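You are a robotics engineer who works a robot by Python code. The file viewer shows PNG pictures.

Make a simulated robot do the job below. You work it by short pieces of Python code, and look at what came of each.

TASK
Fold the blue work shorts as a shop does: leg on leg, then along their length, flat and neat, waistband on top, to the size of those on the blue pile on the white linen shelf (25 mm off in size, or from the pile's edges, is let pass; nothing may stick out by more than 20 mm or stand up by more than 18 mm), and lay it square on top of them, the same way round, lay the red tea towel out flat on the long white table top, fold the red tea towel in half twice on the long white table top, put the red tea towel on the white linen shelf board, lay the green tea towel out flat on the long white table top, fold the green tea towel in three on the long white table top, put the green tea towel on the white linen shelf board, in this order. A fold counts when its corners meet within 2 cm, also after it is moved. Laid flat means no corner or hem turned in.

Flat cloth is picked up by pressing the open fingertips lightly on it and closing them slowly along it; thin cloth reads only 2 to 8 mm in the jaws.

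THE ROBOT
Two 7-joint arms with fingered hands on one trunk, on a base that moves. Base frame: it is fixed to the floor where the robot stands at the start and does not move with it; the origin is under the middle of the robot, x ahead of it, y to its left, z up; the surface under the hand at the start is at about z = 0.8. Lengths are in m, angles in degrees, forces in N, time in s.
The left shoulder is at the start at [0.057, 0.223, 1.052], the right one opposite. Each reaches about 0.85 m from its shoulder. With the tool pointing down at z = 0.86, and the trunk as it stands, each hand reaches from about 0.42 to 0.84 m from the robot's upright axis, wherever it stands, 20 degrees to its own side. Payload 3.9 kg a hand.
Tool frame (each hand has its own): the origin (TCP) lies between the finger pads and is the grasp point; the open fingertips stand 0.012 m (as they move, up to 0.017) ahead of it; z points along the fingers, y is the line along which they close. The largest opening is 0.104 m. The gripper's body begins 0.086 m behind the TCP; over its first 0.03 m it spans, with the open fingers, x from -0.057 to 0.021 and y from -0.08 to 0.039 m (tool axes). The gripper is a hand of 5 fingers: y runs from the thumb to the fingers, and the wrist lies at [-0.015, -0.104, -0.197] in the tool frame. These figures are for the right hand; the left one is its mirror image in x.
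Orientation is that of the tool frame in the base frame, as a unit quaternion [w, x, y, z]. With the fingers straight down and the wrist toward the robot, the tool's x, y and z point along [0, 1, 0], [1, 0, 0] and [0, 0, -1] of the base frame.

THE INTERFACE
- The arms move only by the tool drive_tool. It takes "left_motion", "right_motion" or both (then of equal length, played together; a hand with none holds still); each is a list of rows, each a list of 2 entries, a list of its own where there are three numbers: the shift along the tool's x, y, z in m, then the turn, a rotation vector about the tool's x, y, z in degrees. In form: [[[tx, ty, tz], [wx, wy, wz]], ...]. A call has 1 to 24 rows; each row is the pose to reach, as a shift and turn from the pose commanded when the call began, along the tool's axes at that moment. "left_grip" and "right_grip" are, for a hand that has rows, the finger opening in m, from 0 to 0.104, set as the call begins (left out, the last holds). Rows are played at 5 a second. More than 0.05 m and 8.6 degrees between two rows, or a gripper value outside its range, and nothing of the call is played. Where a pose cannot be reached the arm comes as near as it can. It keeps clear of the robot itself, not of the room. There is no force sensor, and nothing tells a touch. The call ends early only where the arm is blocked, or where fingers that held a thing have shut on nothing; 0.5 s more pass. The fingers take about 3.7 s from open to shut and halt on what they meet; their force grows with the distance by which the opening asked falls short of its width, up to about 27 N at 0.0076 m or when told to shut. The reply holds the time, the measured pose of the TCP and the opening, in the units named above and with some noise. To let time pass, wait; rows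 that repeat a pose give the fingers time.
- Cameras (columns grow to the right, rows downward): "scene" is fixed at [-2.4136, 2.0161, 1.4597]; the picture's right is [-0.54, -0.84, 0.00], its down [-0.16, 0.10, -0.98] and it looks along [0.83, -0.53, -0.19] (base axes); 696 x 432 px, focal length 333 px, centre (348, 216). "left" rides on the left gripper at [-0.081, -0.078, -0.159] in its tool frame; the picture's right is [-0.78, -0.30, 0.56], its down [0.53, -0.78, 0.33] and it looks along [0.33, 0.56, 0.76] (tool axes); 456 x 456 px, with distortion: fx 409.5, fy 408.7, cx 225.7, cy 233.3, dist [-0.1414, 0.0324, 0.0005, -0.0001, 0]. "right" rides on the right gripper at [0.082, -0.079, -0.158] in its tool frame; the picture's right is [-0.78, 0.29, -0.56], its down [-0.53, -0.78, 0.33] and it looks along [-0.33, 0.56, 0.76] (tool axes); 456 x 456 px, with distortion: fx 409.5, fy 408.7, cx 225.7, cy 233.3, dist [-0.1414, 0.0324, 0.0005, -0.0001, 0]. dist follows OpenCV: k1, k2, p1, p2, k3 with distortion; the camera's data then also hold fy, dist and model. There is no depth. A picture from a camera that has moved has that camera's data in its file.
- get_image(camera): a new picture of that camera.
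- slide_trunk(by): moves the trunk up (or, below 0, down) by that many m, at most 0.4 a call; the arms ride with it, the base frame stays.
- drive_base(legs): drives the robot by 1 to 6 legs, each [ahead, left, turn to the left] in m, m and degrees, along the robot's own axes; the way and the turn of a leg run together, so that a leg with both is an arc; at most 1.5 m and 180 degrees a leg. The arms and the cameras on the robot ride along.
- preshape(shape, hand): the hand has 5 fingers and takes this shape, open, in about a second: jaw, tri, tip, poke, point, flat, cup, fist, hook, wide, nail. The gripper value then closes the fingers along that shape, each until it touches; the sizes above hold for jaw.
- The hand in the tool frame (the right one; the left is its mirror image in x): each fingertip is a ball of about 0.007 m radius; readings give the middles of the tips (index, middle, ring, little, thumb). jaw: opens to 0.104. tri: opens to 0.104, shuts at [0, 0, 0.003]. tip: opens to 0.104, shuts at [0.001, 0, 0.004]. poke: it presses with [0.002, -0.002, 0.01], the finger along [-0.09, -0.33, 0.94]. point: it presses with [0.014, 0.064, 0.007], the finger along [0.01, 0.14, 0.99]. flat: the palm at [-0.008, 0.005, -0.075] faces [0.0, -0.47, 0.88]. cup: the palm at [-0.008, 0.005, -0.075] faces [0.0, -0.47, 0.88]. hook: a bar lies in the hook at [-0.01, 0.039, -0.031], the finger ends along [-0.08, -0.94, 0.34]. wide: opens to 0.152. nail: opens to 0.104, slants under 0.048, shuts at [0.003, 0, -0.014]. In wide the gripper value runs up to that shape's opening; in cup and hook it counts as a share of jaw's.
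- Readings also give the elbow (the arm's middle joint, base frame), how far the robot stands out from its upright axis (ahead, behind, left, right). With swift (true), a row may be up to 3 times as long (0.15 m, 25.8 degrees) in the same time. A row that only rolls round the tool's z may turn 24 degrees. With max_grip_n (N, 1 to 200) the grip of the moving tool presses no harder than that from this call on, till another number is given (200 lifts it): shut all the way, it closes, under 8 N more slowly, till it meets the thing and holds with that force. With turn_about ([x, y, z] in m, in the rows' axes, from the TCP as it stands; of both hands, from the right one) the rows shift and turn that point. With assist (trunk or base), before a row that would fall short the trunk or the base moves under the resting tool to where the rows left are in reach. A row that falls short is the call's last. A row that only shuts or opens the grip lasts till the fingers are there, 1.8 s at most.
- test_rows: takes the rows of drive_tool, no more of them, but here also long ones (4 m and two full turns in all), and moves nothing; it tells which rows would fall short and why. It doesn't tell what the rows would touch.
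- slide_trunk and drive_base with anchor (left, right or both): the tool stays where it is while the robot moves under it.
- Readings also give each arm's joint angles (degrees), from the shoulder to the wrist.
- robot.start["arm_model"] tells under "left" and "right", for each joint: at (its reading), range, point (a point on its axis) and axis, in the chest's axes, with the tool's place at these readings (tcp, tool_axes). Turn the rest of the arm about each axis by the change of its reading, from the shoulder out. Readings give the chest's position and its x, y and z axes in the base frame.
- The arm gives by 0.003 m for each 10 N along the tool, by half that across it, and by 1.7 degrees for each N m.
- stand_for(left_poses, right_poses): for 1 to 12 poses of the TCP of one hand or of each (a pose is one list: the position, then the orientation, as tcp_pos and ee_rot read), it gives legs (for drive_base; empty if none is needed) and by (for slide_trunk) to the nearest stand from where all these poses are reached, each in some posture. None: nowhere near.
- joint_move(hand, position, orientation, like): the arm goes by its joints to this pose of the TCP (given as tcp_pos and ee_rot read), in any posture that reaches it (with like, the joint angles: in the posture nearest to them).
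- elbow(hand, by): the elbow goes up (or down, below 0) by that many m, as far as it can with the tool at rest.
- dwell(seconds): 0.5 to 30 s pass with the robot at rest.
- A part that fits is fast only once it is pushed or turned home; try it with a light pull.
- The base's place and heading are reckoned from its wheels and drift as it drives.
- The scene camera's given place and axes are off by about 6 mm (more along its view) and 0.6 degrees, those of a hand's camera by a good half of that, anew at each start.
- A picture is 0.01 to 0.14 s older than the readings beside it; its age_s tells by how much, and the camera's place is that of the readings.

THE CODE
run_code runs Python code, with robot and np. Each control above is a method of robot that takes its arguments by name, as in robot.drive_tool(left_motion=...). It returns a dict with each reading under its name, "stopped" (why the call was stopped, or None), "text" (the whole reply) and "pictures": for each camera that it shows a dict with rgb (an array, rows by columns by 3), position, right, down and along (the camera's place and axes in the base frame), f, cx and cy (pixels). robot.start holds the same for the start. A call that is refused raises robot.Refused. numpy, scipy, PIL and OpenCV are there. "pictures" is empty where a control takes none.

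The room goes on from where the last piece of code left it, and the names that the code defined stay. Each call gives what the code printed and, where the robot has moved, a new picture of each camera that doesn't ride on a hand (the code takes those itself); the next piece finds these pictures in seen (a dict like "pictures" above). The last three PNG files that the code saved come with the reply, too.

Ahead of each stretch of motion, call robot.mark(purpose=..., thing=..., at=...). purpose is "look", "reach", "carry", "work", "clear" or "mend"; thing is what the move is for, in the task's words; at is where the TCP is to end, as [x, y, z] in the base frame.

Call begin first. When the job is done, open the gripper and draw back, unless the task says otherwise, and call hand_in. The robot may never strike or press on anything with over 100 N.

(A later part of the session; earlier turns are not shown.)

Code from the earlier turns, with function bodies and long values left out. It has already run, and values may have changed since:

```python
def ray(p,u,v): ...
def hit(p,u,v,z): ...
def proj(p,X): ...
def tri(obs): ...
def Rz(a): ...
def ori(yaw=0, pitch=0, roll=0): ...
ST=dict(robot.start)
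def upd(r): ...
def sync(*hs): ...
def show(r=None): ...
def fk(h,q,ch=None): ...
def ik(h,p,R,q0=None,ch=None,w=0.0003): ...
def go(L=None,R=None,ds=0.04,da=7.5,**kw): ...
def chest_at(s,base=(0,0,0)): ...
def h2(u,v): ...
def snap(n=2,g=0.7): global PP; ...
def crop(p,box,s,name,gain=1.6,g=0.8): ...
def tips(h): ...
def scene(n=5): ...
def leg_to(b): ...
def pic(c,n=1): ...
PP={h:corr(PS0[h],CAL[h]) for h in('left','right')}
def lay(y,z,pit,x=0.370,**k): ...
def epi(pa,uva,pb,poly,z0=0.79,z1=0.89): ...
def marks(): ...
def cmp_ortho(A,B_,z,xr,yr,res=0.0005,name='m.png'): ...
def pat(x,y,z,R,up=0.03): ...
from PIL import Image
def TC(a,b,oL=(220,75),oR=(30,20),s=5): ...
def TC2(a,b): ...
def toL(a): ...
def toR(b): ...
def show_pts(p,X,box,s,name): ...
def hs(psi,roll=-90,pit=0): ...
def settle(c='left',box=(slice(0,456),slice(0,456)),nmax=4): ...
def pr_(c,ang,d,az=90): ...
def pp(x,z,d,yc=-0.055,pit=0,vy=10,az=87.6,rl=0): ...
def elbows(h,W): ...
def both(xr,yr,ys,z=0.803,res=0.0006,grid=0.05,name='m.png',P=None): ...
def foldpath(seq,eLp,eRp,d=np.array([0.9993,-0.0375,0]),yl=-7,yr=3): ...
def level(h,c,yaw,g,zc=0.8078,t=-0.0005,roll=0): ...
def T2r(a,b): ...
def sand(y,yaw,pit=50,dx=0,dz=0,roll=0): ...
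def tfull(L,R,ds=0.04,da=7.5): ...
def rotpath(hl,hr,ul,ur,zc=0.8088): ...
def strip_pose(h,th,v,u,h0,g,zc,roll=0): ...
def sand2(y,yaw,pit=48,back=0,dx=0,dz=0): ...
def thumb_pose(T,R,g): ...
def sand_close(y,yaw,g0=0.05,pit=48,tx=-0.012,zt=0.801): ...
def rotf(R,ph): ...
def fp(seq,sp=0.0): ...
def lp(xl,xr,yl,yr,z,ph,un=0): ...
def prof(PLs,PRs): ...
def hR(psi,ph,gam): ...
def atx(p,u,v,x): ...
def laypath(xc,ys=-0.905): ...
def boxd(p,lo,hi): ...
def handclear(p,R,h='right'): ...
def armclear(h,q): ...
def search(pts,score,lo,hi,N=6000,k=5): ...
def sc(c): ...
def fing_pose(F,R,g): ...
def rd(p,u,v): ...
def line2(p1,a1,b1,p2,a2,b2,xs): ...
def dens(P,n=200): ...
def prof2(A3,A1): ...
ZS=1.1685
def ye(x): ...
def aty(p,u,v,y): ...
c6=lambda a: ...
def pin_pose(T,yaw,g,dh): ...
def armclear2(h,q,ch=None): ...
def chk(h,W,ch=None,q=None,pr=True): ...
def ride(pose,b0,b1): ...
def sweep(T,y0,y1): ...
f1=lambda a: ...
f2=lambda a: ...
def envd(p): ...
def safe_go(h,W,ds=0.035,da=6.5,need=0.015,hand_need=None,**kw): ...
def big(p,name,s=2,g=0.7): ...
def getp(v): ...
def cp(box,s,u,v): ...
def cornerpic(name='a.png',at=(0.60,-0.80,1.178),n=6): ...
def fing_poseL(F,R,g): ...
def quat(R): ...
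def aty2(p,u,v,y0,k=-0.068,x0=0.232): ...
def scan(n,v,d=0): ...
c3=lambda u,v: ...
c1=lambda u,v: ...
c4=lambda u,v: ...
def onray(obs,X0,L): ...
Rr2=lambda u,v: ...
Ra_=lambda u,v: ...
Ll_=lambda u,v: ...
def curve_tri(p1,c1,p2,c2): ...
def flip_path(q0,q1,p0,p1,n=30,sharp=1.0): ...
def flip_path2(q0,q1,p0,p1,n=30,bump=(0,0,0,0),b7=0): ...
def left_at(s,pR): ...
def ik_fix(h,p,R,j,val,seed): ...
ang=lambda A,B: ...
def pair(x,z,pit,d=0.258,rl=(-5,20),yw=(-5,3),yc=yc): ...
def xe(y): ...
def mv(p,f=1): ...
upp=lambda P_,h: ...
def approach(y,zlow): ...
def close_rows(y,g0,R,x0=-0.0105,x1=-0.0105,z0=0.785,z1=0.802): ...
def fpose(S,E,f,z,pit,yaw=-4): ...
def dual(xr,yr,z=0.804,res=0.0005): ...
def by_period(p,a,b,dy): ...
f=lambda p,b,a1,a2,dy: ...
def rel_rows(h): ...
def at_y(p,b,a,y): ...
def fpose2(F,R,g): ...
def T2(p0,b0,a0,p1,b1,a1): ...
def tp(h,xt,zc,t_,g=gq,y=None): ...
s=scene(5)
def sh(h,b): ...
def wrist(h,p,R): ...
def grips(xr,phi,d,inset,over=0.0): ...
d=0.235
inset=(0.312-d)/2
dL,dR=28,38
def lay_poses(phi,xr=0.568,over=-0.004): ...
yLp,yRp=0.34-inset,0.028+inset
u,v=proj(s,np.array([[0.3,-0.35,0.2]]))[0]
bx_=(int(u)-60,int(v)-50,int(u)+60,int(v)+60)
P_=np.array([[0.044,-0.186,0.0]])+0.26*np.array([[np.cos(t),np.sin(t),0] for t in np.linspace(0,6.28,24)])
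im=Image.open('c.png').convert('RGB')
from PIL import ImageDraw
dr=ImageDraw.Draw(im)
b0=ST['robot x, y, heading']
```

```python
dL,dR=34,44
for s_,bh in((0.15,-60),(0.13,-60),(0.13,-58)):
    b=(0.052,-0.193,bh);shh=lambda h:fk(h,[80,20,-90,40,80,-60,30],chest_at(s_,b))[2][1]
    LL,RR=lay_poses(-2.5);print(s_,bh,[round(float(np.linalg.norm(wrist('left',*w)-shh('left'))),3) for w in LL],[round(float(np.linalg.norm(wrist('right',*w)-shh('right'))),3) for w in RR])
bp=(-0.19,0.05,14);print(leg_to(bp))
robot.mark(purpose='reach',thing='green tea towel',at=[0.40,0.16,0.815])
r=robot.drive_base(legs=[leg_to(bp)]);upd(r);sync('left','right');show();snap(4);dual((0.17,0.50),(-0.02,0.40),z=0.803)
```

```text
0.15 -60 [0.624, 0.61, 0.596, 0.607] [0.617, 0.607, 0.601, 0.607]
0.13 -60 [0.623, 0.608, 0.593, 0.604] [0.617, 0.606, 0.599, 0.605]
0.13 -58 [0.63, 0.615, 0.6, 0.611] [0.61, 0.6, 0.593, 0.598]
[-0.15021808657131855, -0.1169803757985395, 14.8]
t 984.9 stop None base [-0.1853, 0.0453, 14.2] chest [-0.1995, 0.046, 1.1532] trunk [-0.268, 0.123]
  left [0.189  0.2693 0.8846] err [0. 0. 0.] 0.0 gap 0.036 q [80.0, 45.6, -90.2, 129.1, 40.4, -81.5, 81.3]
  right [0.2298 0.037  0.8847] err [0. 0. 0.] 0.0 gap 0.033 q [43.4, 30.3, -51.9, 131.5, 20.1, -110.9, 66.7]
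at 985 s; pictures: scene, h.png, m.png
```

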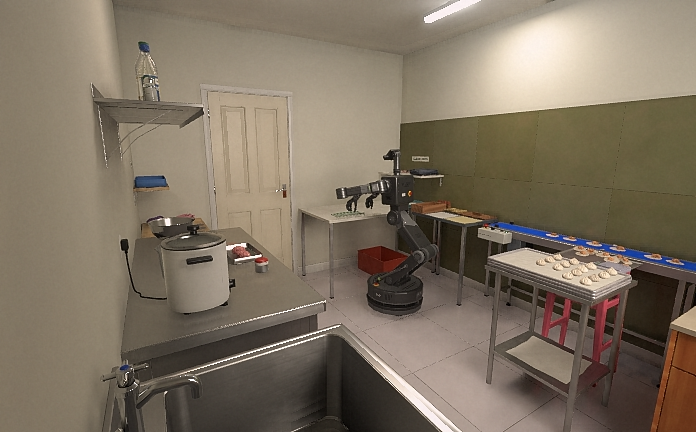

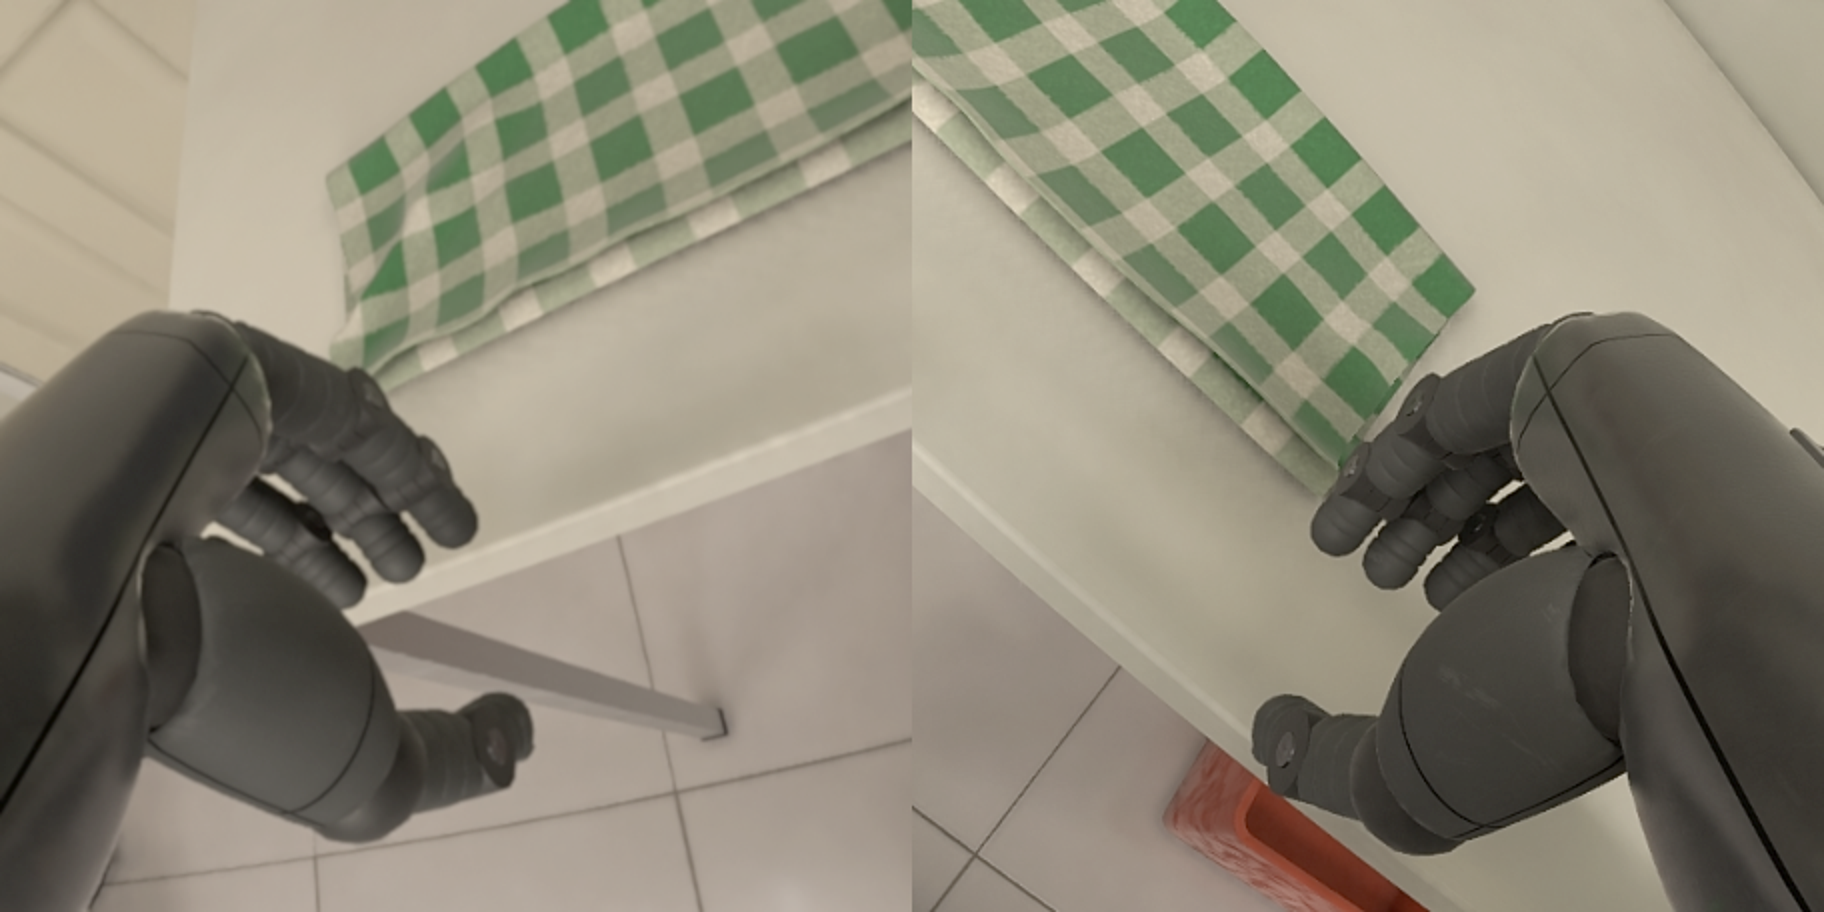

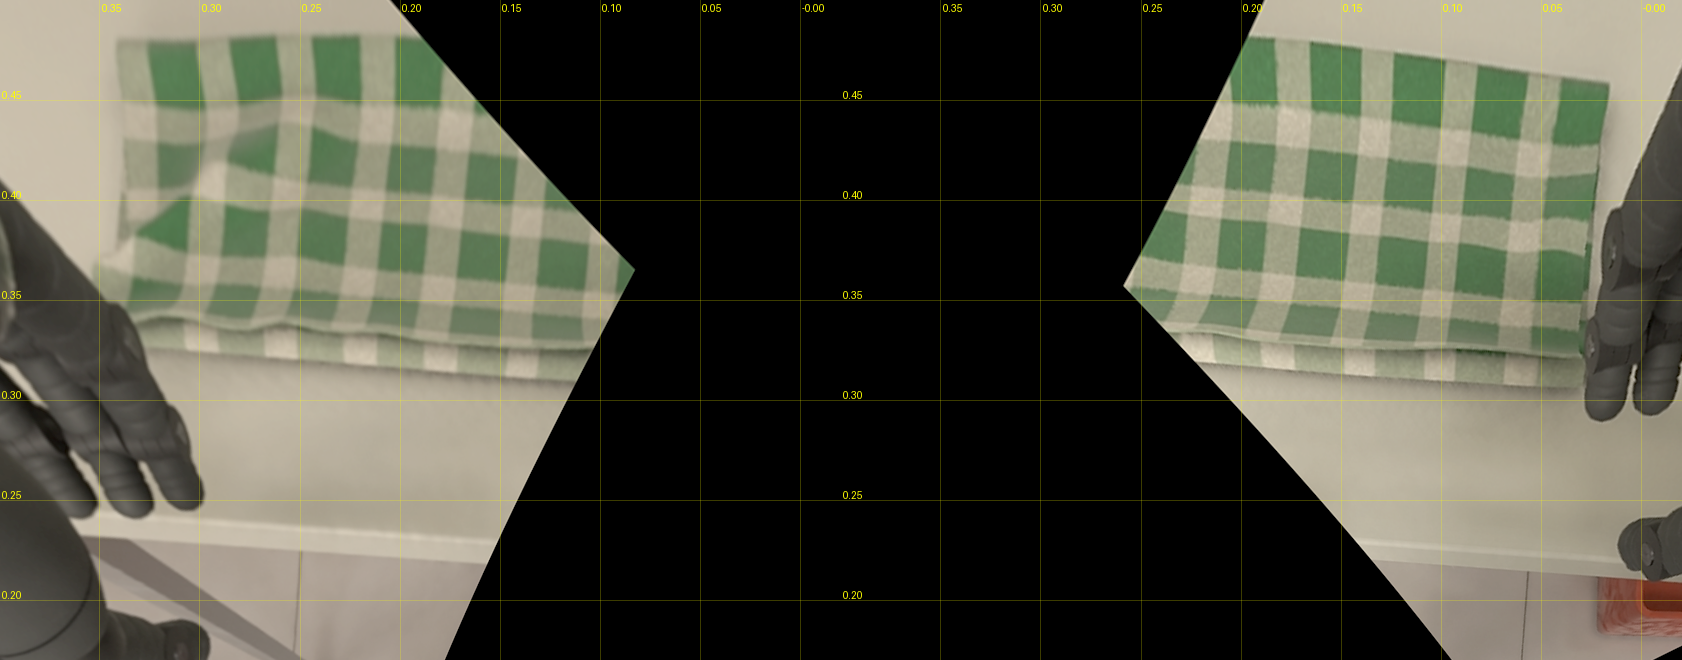

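```python
L0=level('left',(0.404,0.258),0,0.036,zc=0.8093,t=0);R0=level('right',(0.389,0.060),14,0.033,zc=0.8093,t=0)
dv=np.array([-0.1195,0.0075,0]);L1=(L0[0]+dv,L0[1]);R1=(R0[0]+dv,R0[1])
a=[upp(L0,0.03),L0,L1,upp(L1,0.035)];b=[upp(R0,0.03),R0,R1,upp(R1,0.035)]
yLp=0.345+0.0075-inset;yRp=0.033+0.0075+inset;print(yLp,yRp)
RLp,RRp=ori(-3.7+dL,48,0),ori(-3.7+dR,48,0);g0=0.06
a2=[thumb_pose([xe(yLp)-0.06,yLp-0.02,0.845],ori(18,32,0),g0)];b2=[thumb_pose([xe(yRp)-0.06,yRp-0.025,0.845],ori(30,32,0),g0)]
t=tfull(a+a2,b+b2);print(t)
if t.startswith('every'):
    robot.mark(purpose='work',thing='green tea towel',at=L1[0].tolist())
    go(a,b,ds=[0.04,0.008,0.013,0.018],max_grip_n=27)
    robot.mark(purpose='reach',thing='green tea towel',at=[xe(0.2)-0.01,0.2,0.81])
    go(a2,b2,lg=g0,rg=g0);snap(4);dual((0.17,0.40),(-0.02,0.40),z=0.805)
```

```text
0.31399999999999995 0.07900000000000001
every row is in reach
t 989.7 stop None base [-0.1854, 0.0453, 14.2] chest [-0.1983, 0.0468, 1.1524] trunk [-0.268, 0.123]
  left [0.2847 0.2659 0.8471] err [ 0.0002  0.0004 -0.0008] 0.3 gap 0.0355 q [78.3, 38.1, -91.0, 107.3, 41.2, -64.7, 65.5]
  right [0.2697 0.0676 0.8471] err [ 0.0002  0.0001 -0.0008] 0.3 gap 0.036 q [42.3, 28.7, -53.4, 120.7, 17.1, -97.3, 59.1]
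t 992.3 stop None base [-0.1853, 0.0453, 14.2] chest [-0.1995, 0.0464, 1.1527] trunk [-0.268, 0.123]
  left [0.2092 0.3041 0.8671] err [ 0.001   0.0006 -0.0006] 0.1 gap 0.0583 q [62.5, 47.2, -97.1, 132.2, -14.7, -89.6, 97.3]
  right [0.1919 0.07   0.8677] err [0.0013 0.0007 0.    ] 0.2 gap 0.0592 q [25.5, 42.8, -67.5, 140.8, -24.4, -72.8, 66.5]
at 992 s; pictures: scene, h.png, m.png
```

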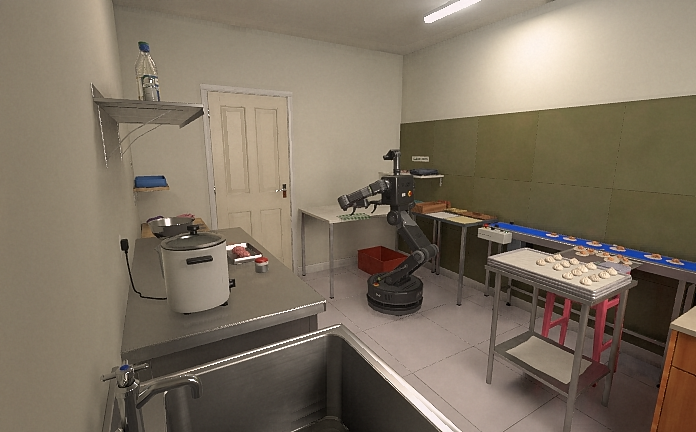

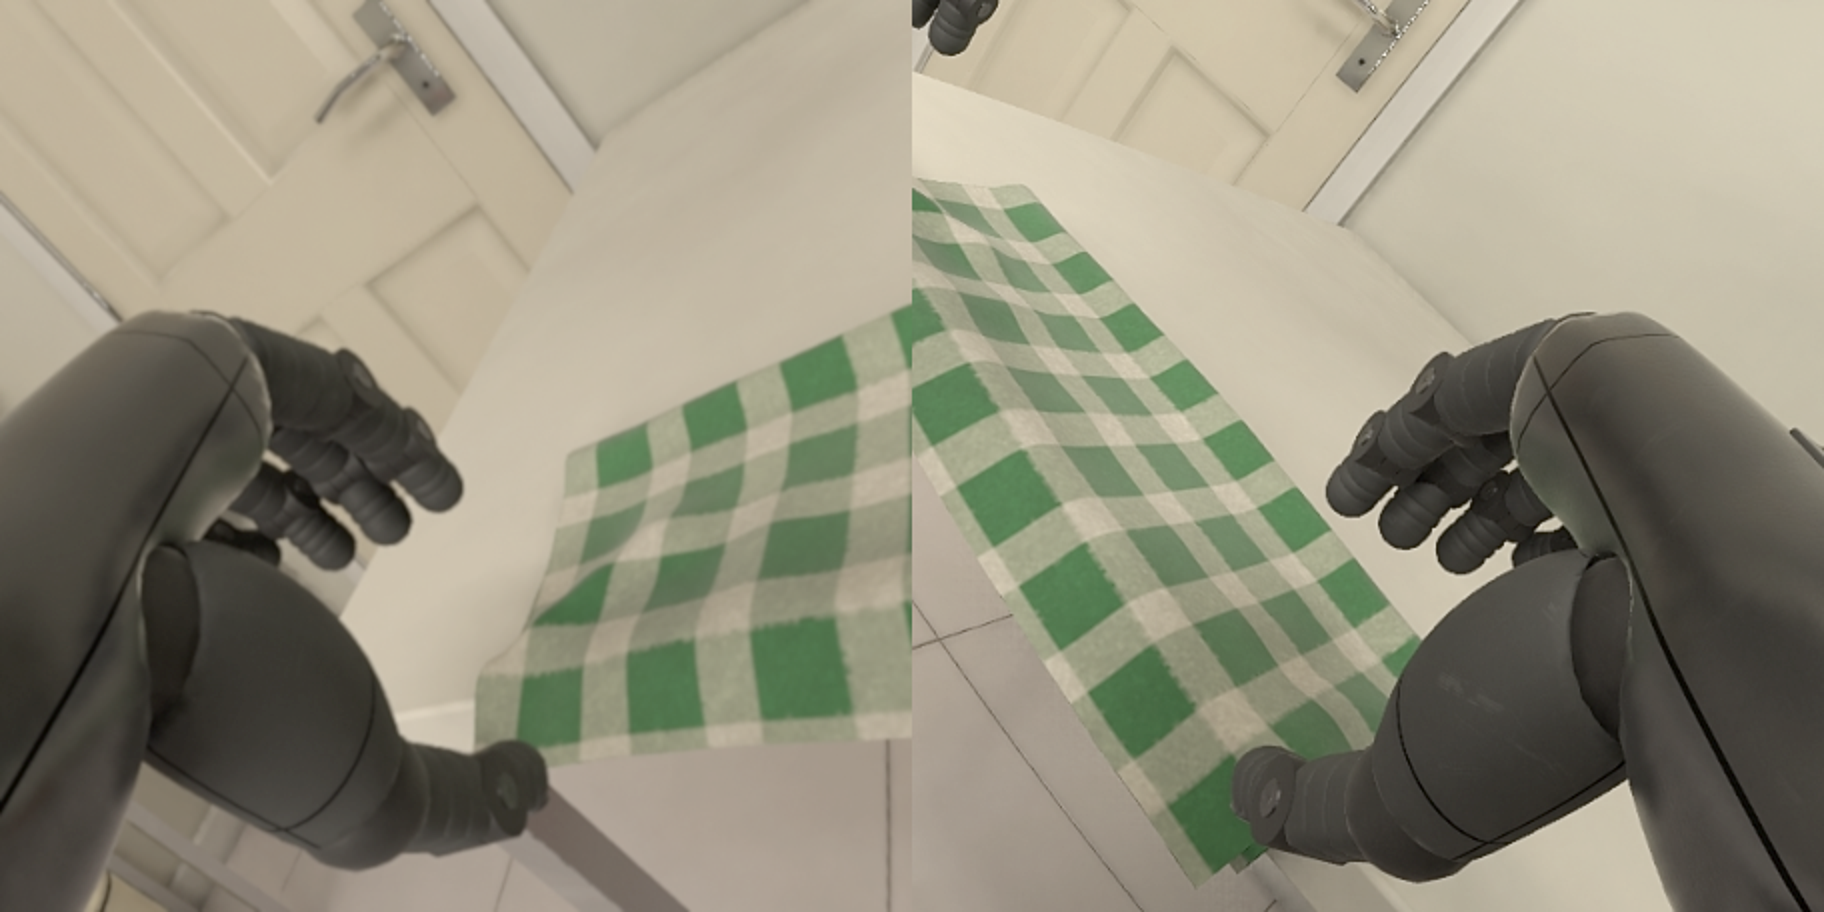

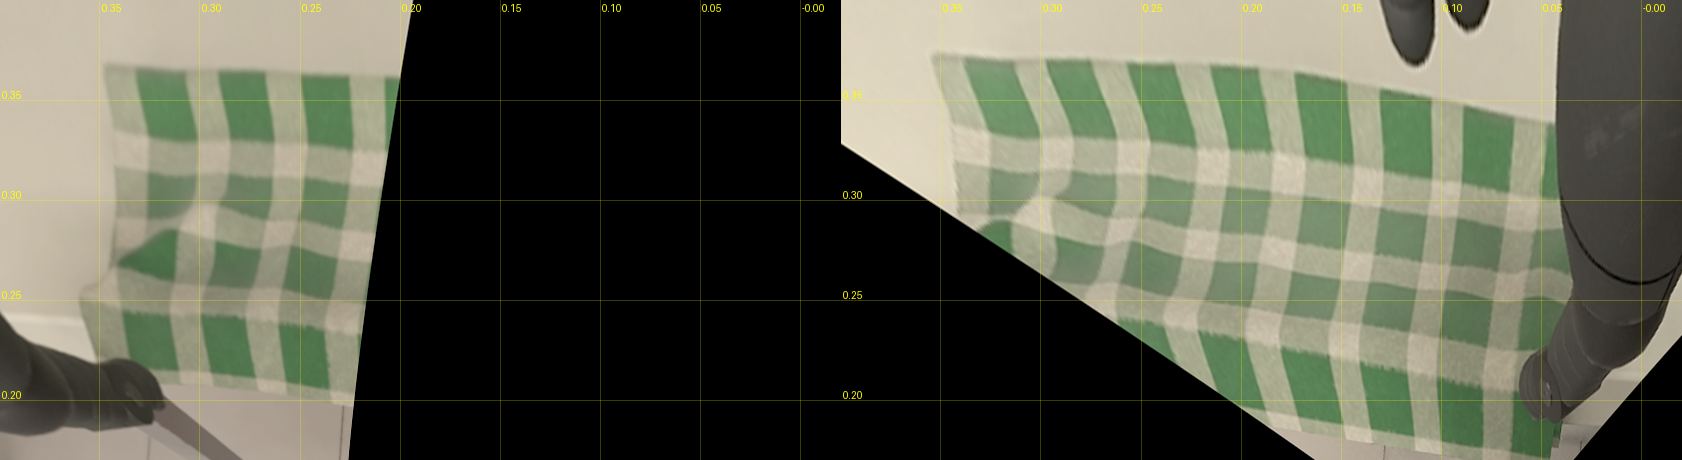

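```python
pl0,pr0_=PP['left'],PP['right']
hl=np.array([np.cos(np.radians(-3.7+dL)),np.sin(np.radians(-3.7+dL)),0]);hr=np.array([np.cos(np.radians(-3.7+dR)),np.sin(np.radians(-3.7+dR)),0])
TL=np.array([xe(yLp)-0.0105,yLp,0]);TR=np.array([xe(yRp)-0.0105,yRp,0])
a=[thumb_pose(TL-hl*0.055+[0,0,0.775],RLp,g0)];b=[thumb_pose(TR-hr*0.06+[0,0,0.775],RRp,g0)]
t=tfull(a,b);print(t)
if t.startswith('every'):
    go(a,b,ds=0.025);snap(5)
```

```text
every row is in reach
t 994.1 stop None base [-0.1853, 0.0453, 14.2] chest [-0.2, 0.0457, 1.153] trunk [-0.268, 0.123]
  left [0.2019 0.2975 0.8054] err [ 0.0008 -0.0005  0.0002] 0.2 gap 0.0583 q [48.2, 33.8, -102.3, 114.8, -41.7, -106.1, 106.2]
  right [0.1872 0.0558 0.8053] err [0.0017 0.0006 0.0001] 0.3 gap 0.0592 q [12.2, 51.4, -68.5, 124.7, -68.7, -43.9, 100.7]
at 994 s; pictures: scene, h.png
```

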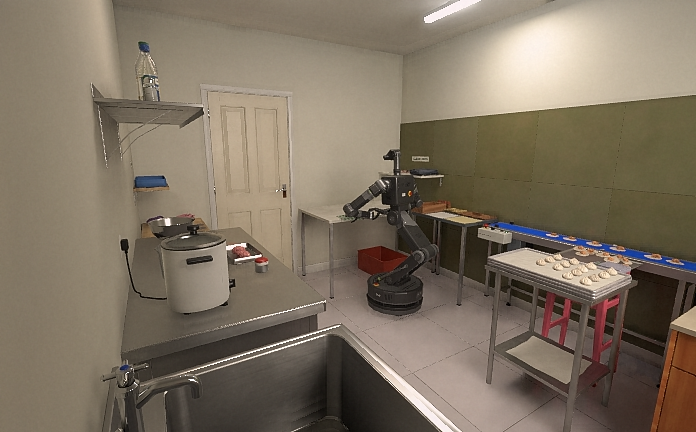

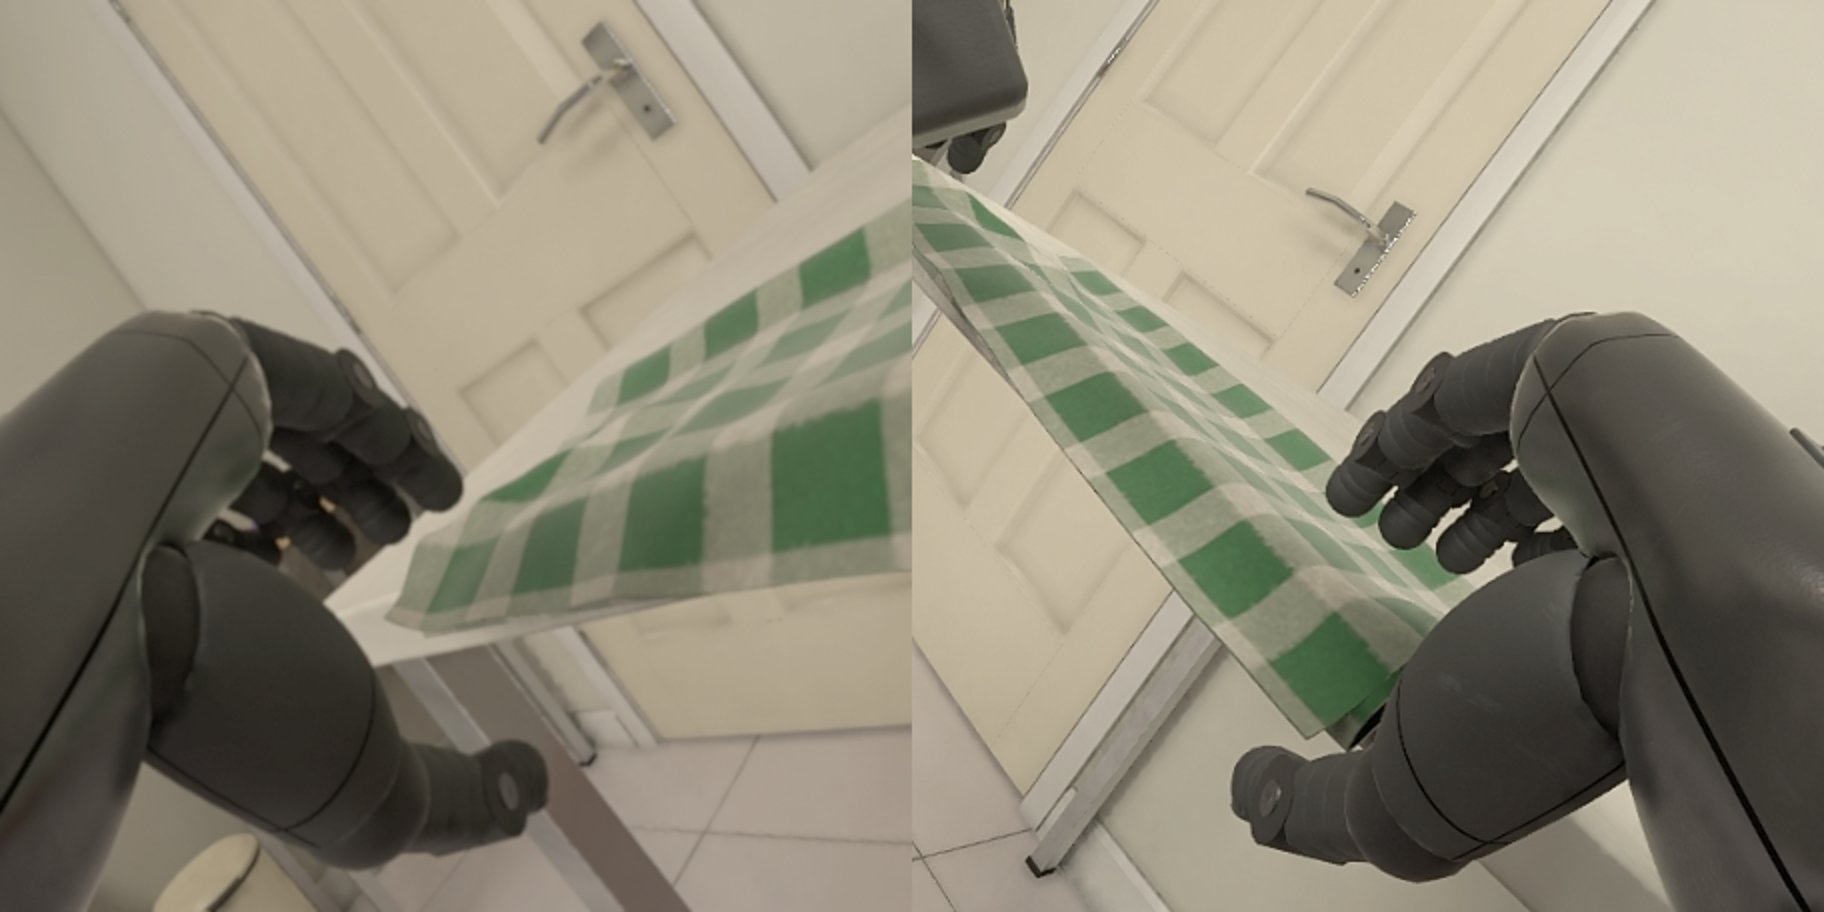

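```python
pl,prr=PP['left'],PP['right']
hR=lambda u,v:h2(u-912,v)
for nm,a0,a1 in[('R hem corner',(1197,888),(1312,738)),('R crease corner',(1238,874),(1347,750)),('R band',(1167,805),(1270,662)),('R band2',(1137,760),(1232,620))]:
    print(nm,tri([(pr0_,*hR(*a0)),(prr,*hR(*a1))]))
for nm,a0,a1 in[('L band',(582,738),(475,600)),('L band2',(630,732),(510,592)),('L band3',(707,724),(574,580)),('L hem',(710,748),(572,604))]:
    print(nm,tri([(pl0,*h2(*a0)),(pl,*h2(*a1))]))
o=np.array(pl['position']);r_=ray(pl,*h2(430,636));print([(o+r_*(y-o[1])/r_[1]).round(3) for y in(0.345,0.352)]);r_=ray(pl,*h2(385,618));print([(o+r_*(y-o[1])/r_[1]).round(3) for y in(0.345,0.352)])
```

```text
R hem corner (array([0.18909126, 0.04320101, 0.77751889]), [0.0007, 0.0007])
R crease corner (array([0.20561285, 0.0371933 , 0.77504206]), [0.0001, 0.0001])
R band (array([0.19846916, 0.06546523, 0.78052019]), [0.0005, 0.0005])
R band2 (array([0.20072115, 0.08105723, 0.78096379]), [0.0002, 0.0002])
L band (array([0.22308135, 0.31705909, 0.79679611]), [0.0005, 0.0005])
L band2 (array([0.22169613, 0.30076335, 0.79642447]), [0.0003, 0.0003])
L band3 (array([0.22055719, 0.27777372, 0.79445487]), [0.0005, 0.0005])
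L hem (array([0.21581899, 0.27836884, 0.7908814 ]), [0.0008, 0.0008])
[array([0.223, 0.345, 0.791]), array([0.227, 0.352, 0.789])]
[array([0.215, 0.345, 0.804]), array([0.219, 0.352, 0.803])]
at 994 s; pictures: none, as the robot has not moved
```

```python
g0=0.07
TL=np.array([xe(yLp)-0.0100,yLp,0]);TR=np.array([xe(yRp)-0.0100,yRp,0])
a=[thumb_pose(TL-hl*0.04+[0,0,0.772],RLp,g0),thumb_pose(TL+[0,0,0.772],RLp,g0),thumb_pose(TL+[0,0,0.792],RLp,g0)]
b=[thumb_pose(TR-hr*0.055+[0,0,0.757],RRp,g0),thumb_pose(TR+[0,0,0.759],RRp,g0),thumb_pose(TR+[0,0,0.790],RRp,g0)]
t=tfull(a,b);print(t)
if t.startswith('every'):
    go(a,b,ds=[0.008,0.014,0.008],lg=g0,rg=g0,max_grip_n=20);snap(4);print(tips('left')[[0,4]],tips('right')[[0,4]])
```

```text
every row is in reach
t 997.6 stop None base [-0.1853, 0.0453, 14.2] chest [-0.1997, 0.046, 1.1534] trunk [-0.268, 0.123]
  left [0.2526 0.3278 0.8257] err [ 0.0006  0.0004 -0.0003] 0.2 gap 0.0678 q [50.5, 36.5, -94.7, 111.6, -37.2, -96.6, 104.1]
  right [0.2349 0.0966 0.8234] err [ 0.0006  0.0004 -0.0006] 0.3 gap 0.07 q [20.4, 44.6, -66.5, 120.8, -54.9, -41.2, 91.0]
[[0.2821 0.3381 0.8539]
 [0.2295 0.3158 0.7924]] [[0.2539 0.1211 0.8507]
 [0.2152 0.0793 0.7899]]
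at 998 s; pictures: scene, h.png
```

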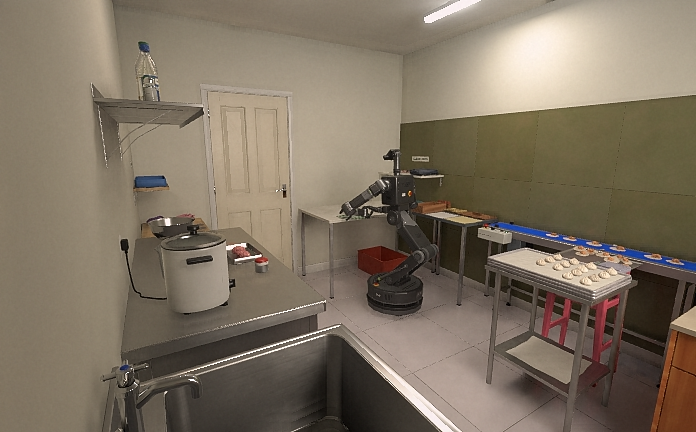

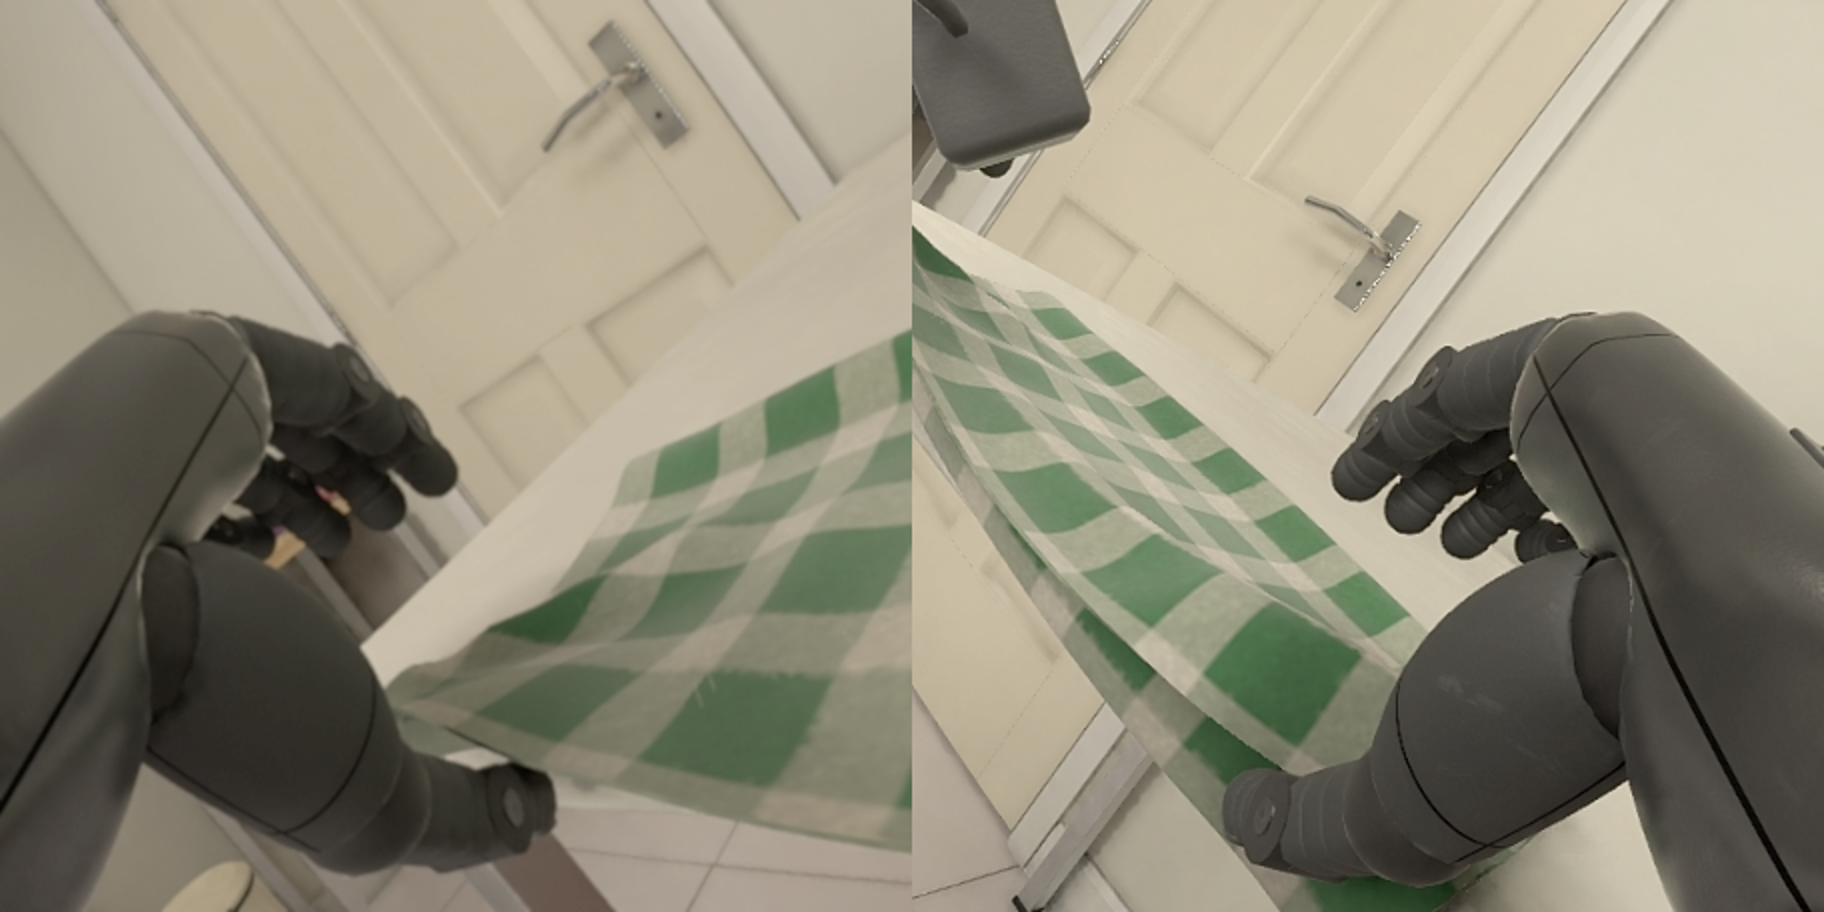

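```python
pr1=PP['right']
b=[thumb_pose(TR-hr*0.02-[0.012,0,0]+[0,0,0.784],RRp,g0),thumb_pose(TR-hr*0.04-[0.02,0,0]+[0,0,0.752],RRp,g0)]
t=tfull(None,b);print(t)
robot.mark(purpose='mend',thing='green tea towel',at=[xe(yRp)-0.01,yRp,0.81])
if t.startswith('every'):
    go(None,b,ds=0.012);snap(5);crop(PP['right'],(0,200,300,456),4,'b.png',1.6)
```

```text
every row is in reach
t 999.4 stop None base [-0.1853, 0.0453, 14.2] chest [-0.1999, 0.0458, 1.153] trunk [-0.268, 0.123]
  left [0.2524 0.3277 0.8259] err [ 0.0004  0.0003 -0.0001] 0.2 gap 0.0678 q [50.5, 36.5, -94.7, 111.7, -37.2, -96.6, 104.1]
  right [0.1841 0.07   0.7862] err [ 0.0003 -0.0003  0.0002] 0.3 gap 0.07 q [10.8, 47.3, -68.1, 120.6, -71.4, -43.1, 101.2]
at 1000 s; pictures: scene, h.png, b.png
```

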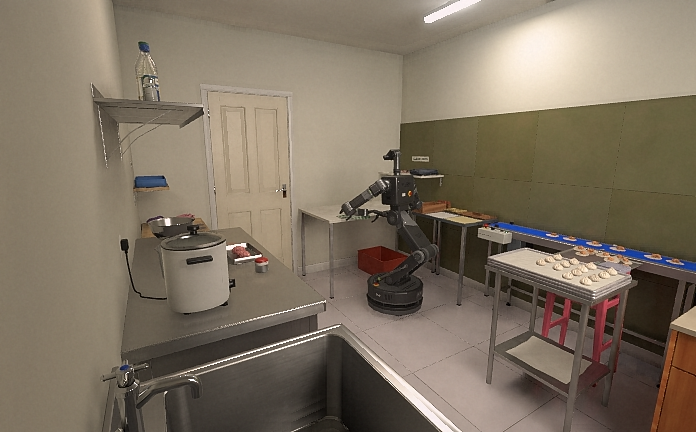

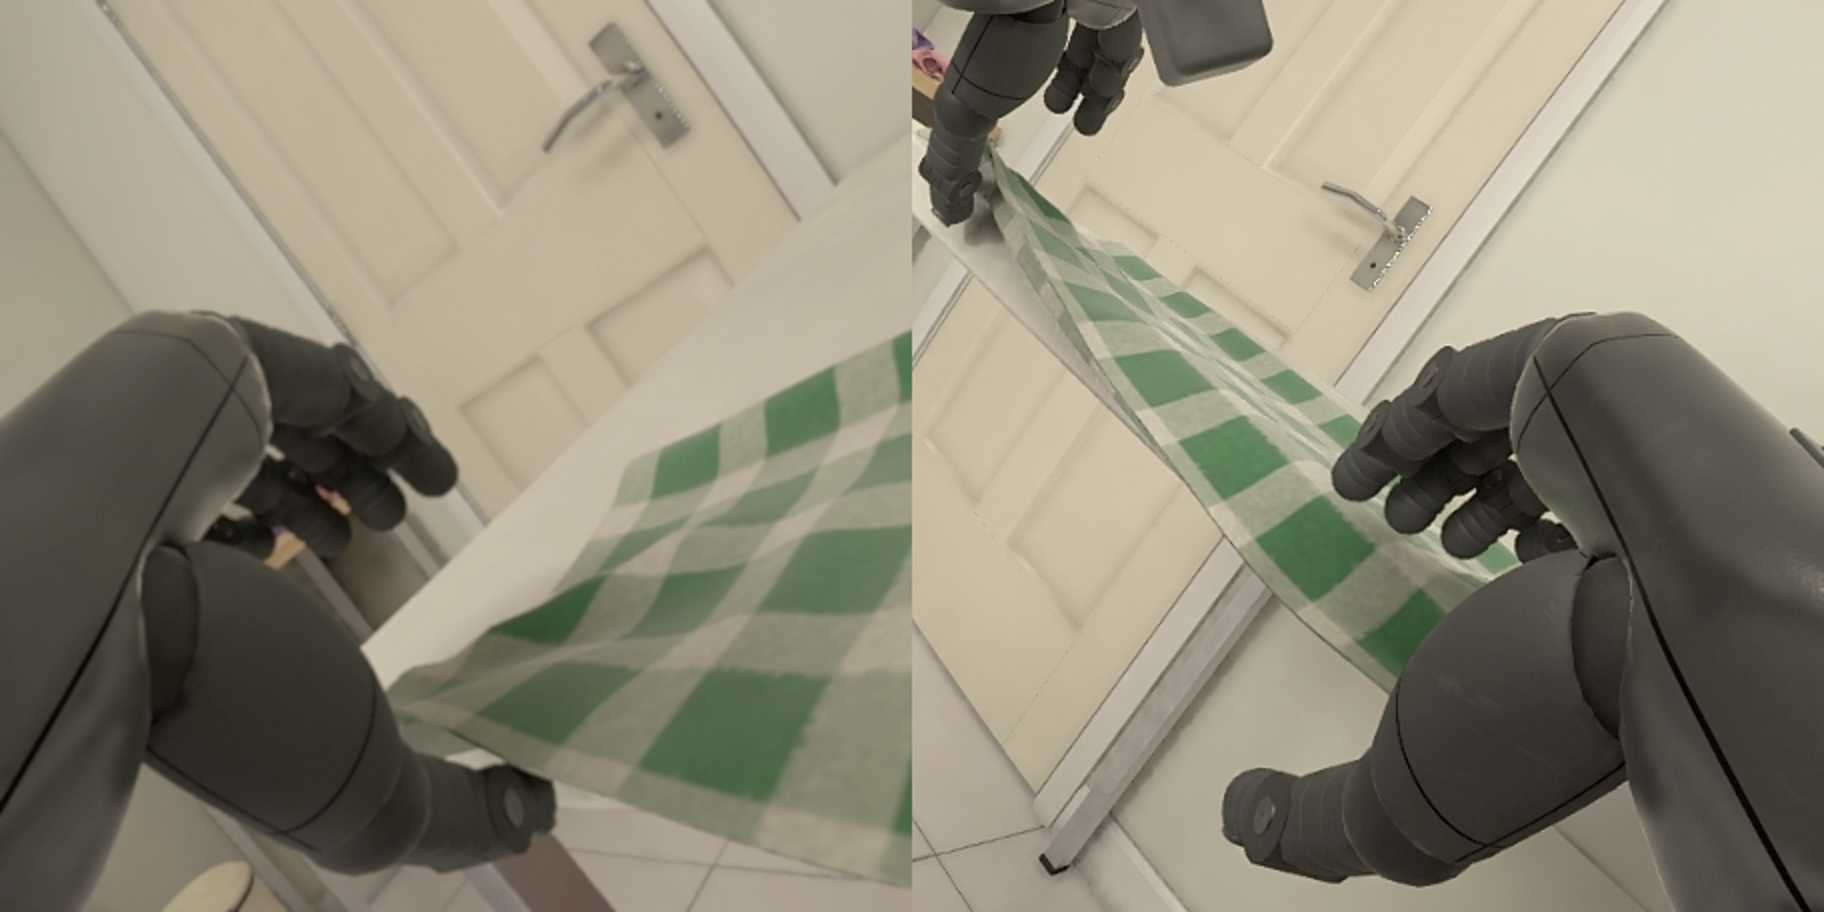

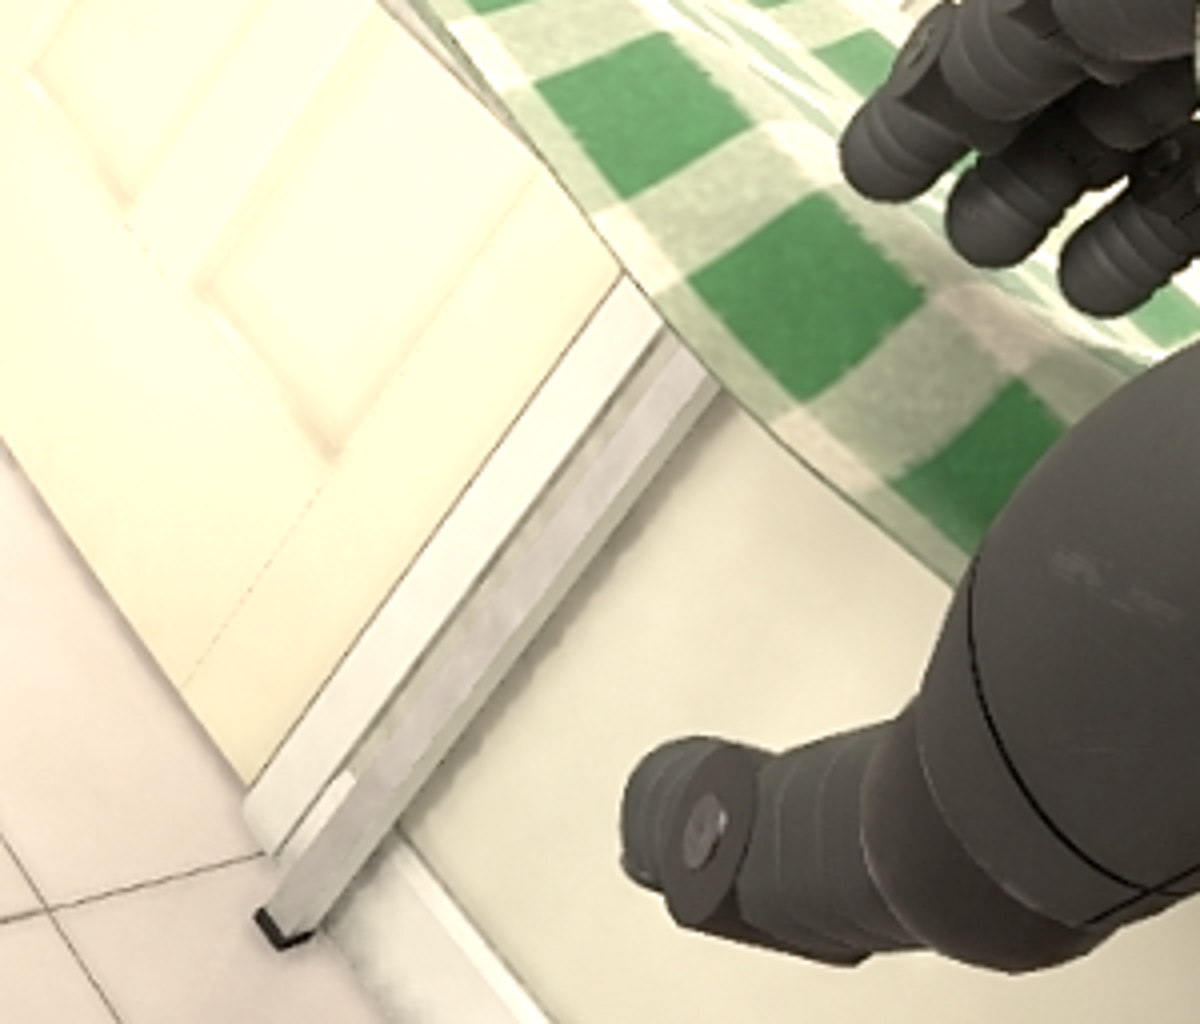

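```python
show()
print(tips('left'));print(tips('right'))
snap(1)
import inspect
```

```text
t 999.4 stop None base [-0.1853, 0.0453, 14.2] chest [-0.1999, 0.0458, 1.153] trunk [-0.268, 0.123]
  left [0.2524 0.3277 0.8259] err [ 0.0004  0.0003 -0.0001] 0.2 gap 0.0678 q [50.5, 36.5, -94.7, 111.7, -37.2, -96.6, 104.1]
  right [0.1841 0.07   0.7862] err [ 0.0003 -0.0003  0.0002] 0.3 gap 0.07 q [10.8, 47.3, -68.1, 120.6, -71.4, -43.1, 101.2]
[[0.2819 0.338  0.8541]
 [0.2735 0.3521 0.8546]
 [0.2623 0.3664 0.8577]
 [0.2481 0.375  0.8668]
 [0.2293 0.3157 0.7926]]
[[0.2031 0.0945 0.8135]
 [0.215  0.0817 0.8145]
 [0.2238 0.0673 0.8175]
 [0.2256 0.0508 0.8273]
 [0.1644 0.0527 0.7527]]
at 1000 s; pictures: h.png
```

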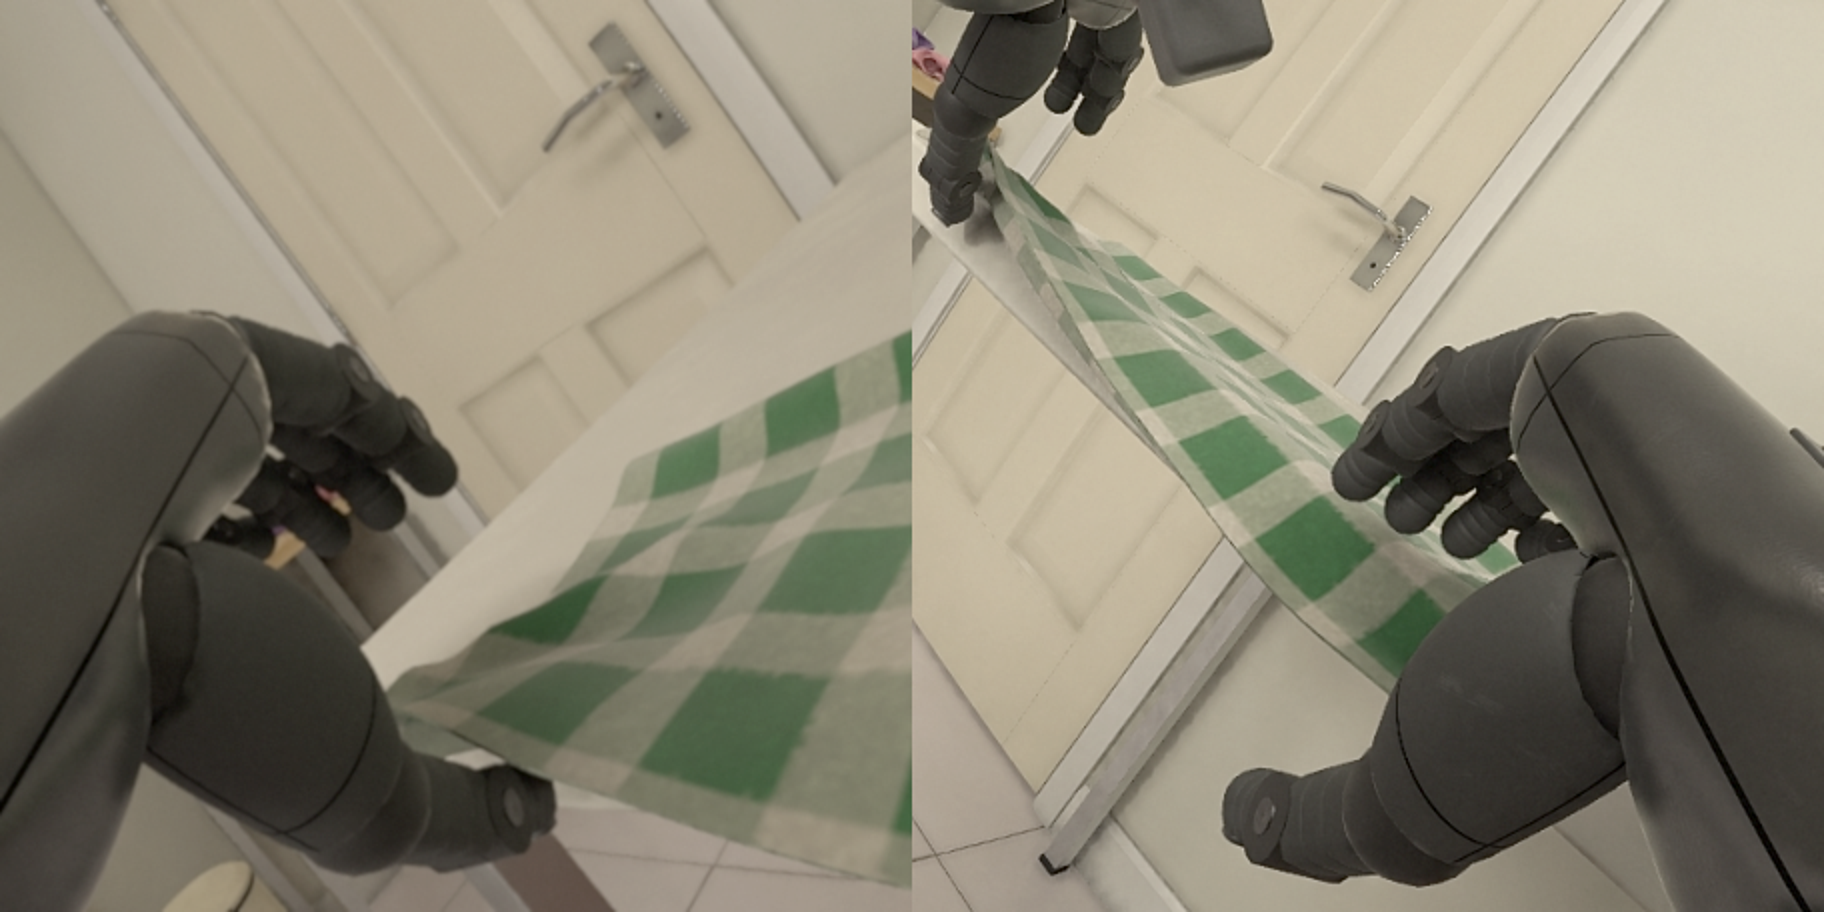

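```python
PP={c:pic(c,6) for c in('left','right')}
crop(PP['right'],(0,50,130,230),7,'a.png',1.3)
crop(PP['right'],(80,160,280,380),6,'b.png',1.3)
crop(PP['left'],(170,300,456,456),6,'c.png',1.3)
for y in (0.352,0.314,0.25,0.2,0.15,0.1,0.079,0.04):
    print(y,np.round(proj(PP['right'],[xe(y),y,0.801]),1),np.round(proj(PP['right'],[xe(y),y,0.776]),1),np.round(proj(PP['left'],[xe(y),y,0.801]),1),np.round(proj(PP['left'],[xe(y),y,0.776]),1))
print(proj(PP['right'],tips('left')[4]))
print(PP['right']['position'],PP['left']['position'])
```

```text
0.352 [[15.2 79.2]] [[ -0.2 102.8]] [[214.7 364.9]] [[243.6 400.5]]
0.314 [[35.2 96.3]] [[ 18.8 121.3]] [[259.2 361.9]] [[291.7 403.3]]
0.25 [[ 75.4 130.6]] [[ 57. 158.]] [[380.8 351.7]] [[419.5 407.7]]
0.2 [[114.  163.5]] [[ 93.6 192.9]] [[556.6 331.6]] [[597.5 408.4]]
0.15 [[160.4 202.8]] [[137.8 234.6]] [[1375.9  319.3]] [[1823.2  612.3]]
0.1 [[216.3 250. ]] [[191.  283.9]] [[ 1.35508681e+09 -7.69225694e+07]] [[1.36227883e+08 1.21662262e+07]]
0.079 [[242.8 272.3]] [[216.3 307.2]] [[nan nan]] [[nan nan]]
0.04 [[297.1 317.8]] [[268.1 354.3]] [[nan nan]] [[nan nan]]
[[19.71253602 99.01007666]]
[0.0057786  0.01972914 0.83407829] [0.14665598 0.17176105 0.87115096]
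at 1000 s; pictures: a.png, b.png, c.png
```

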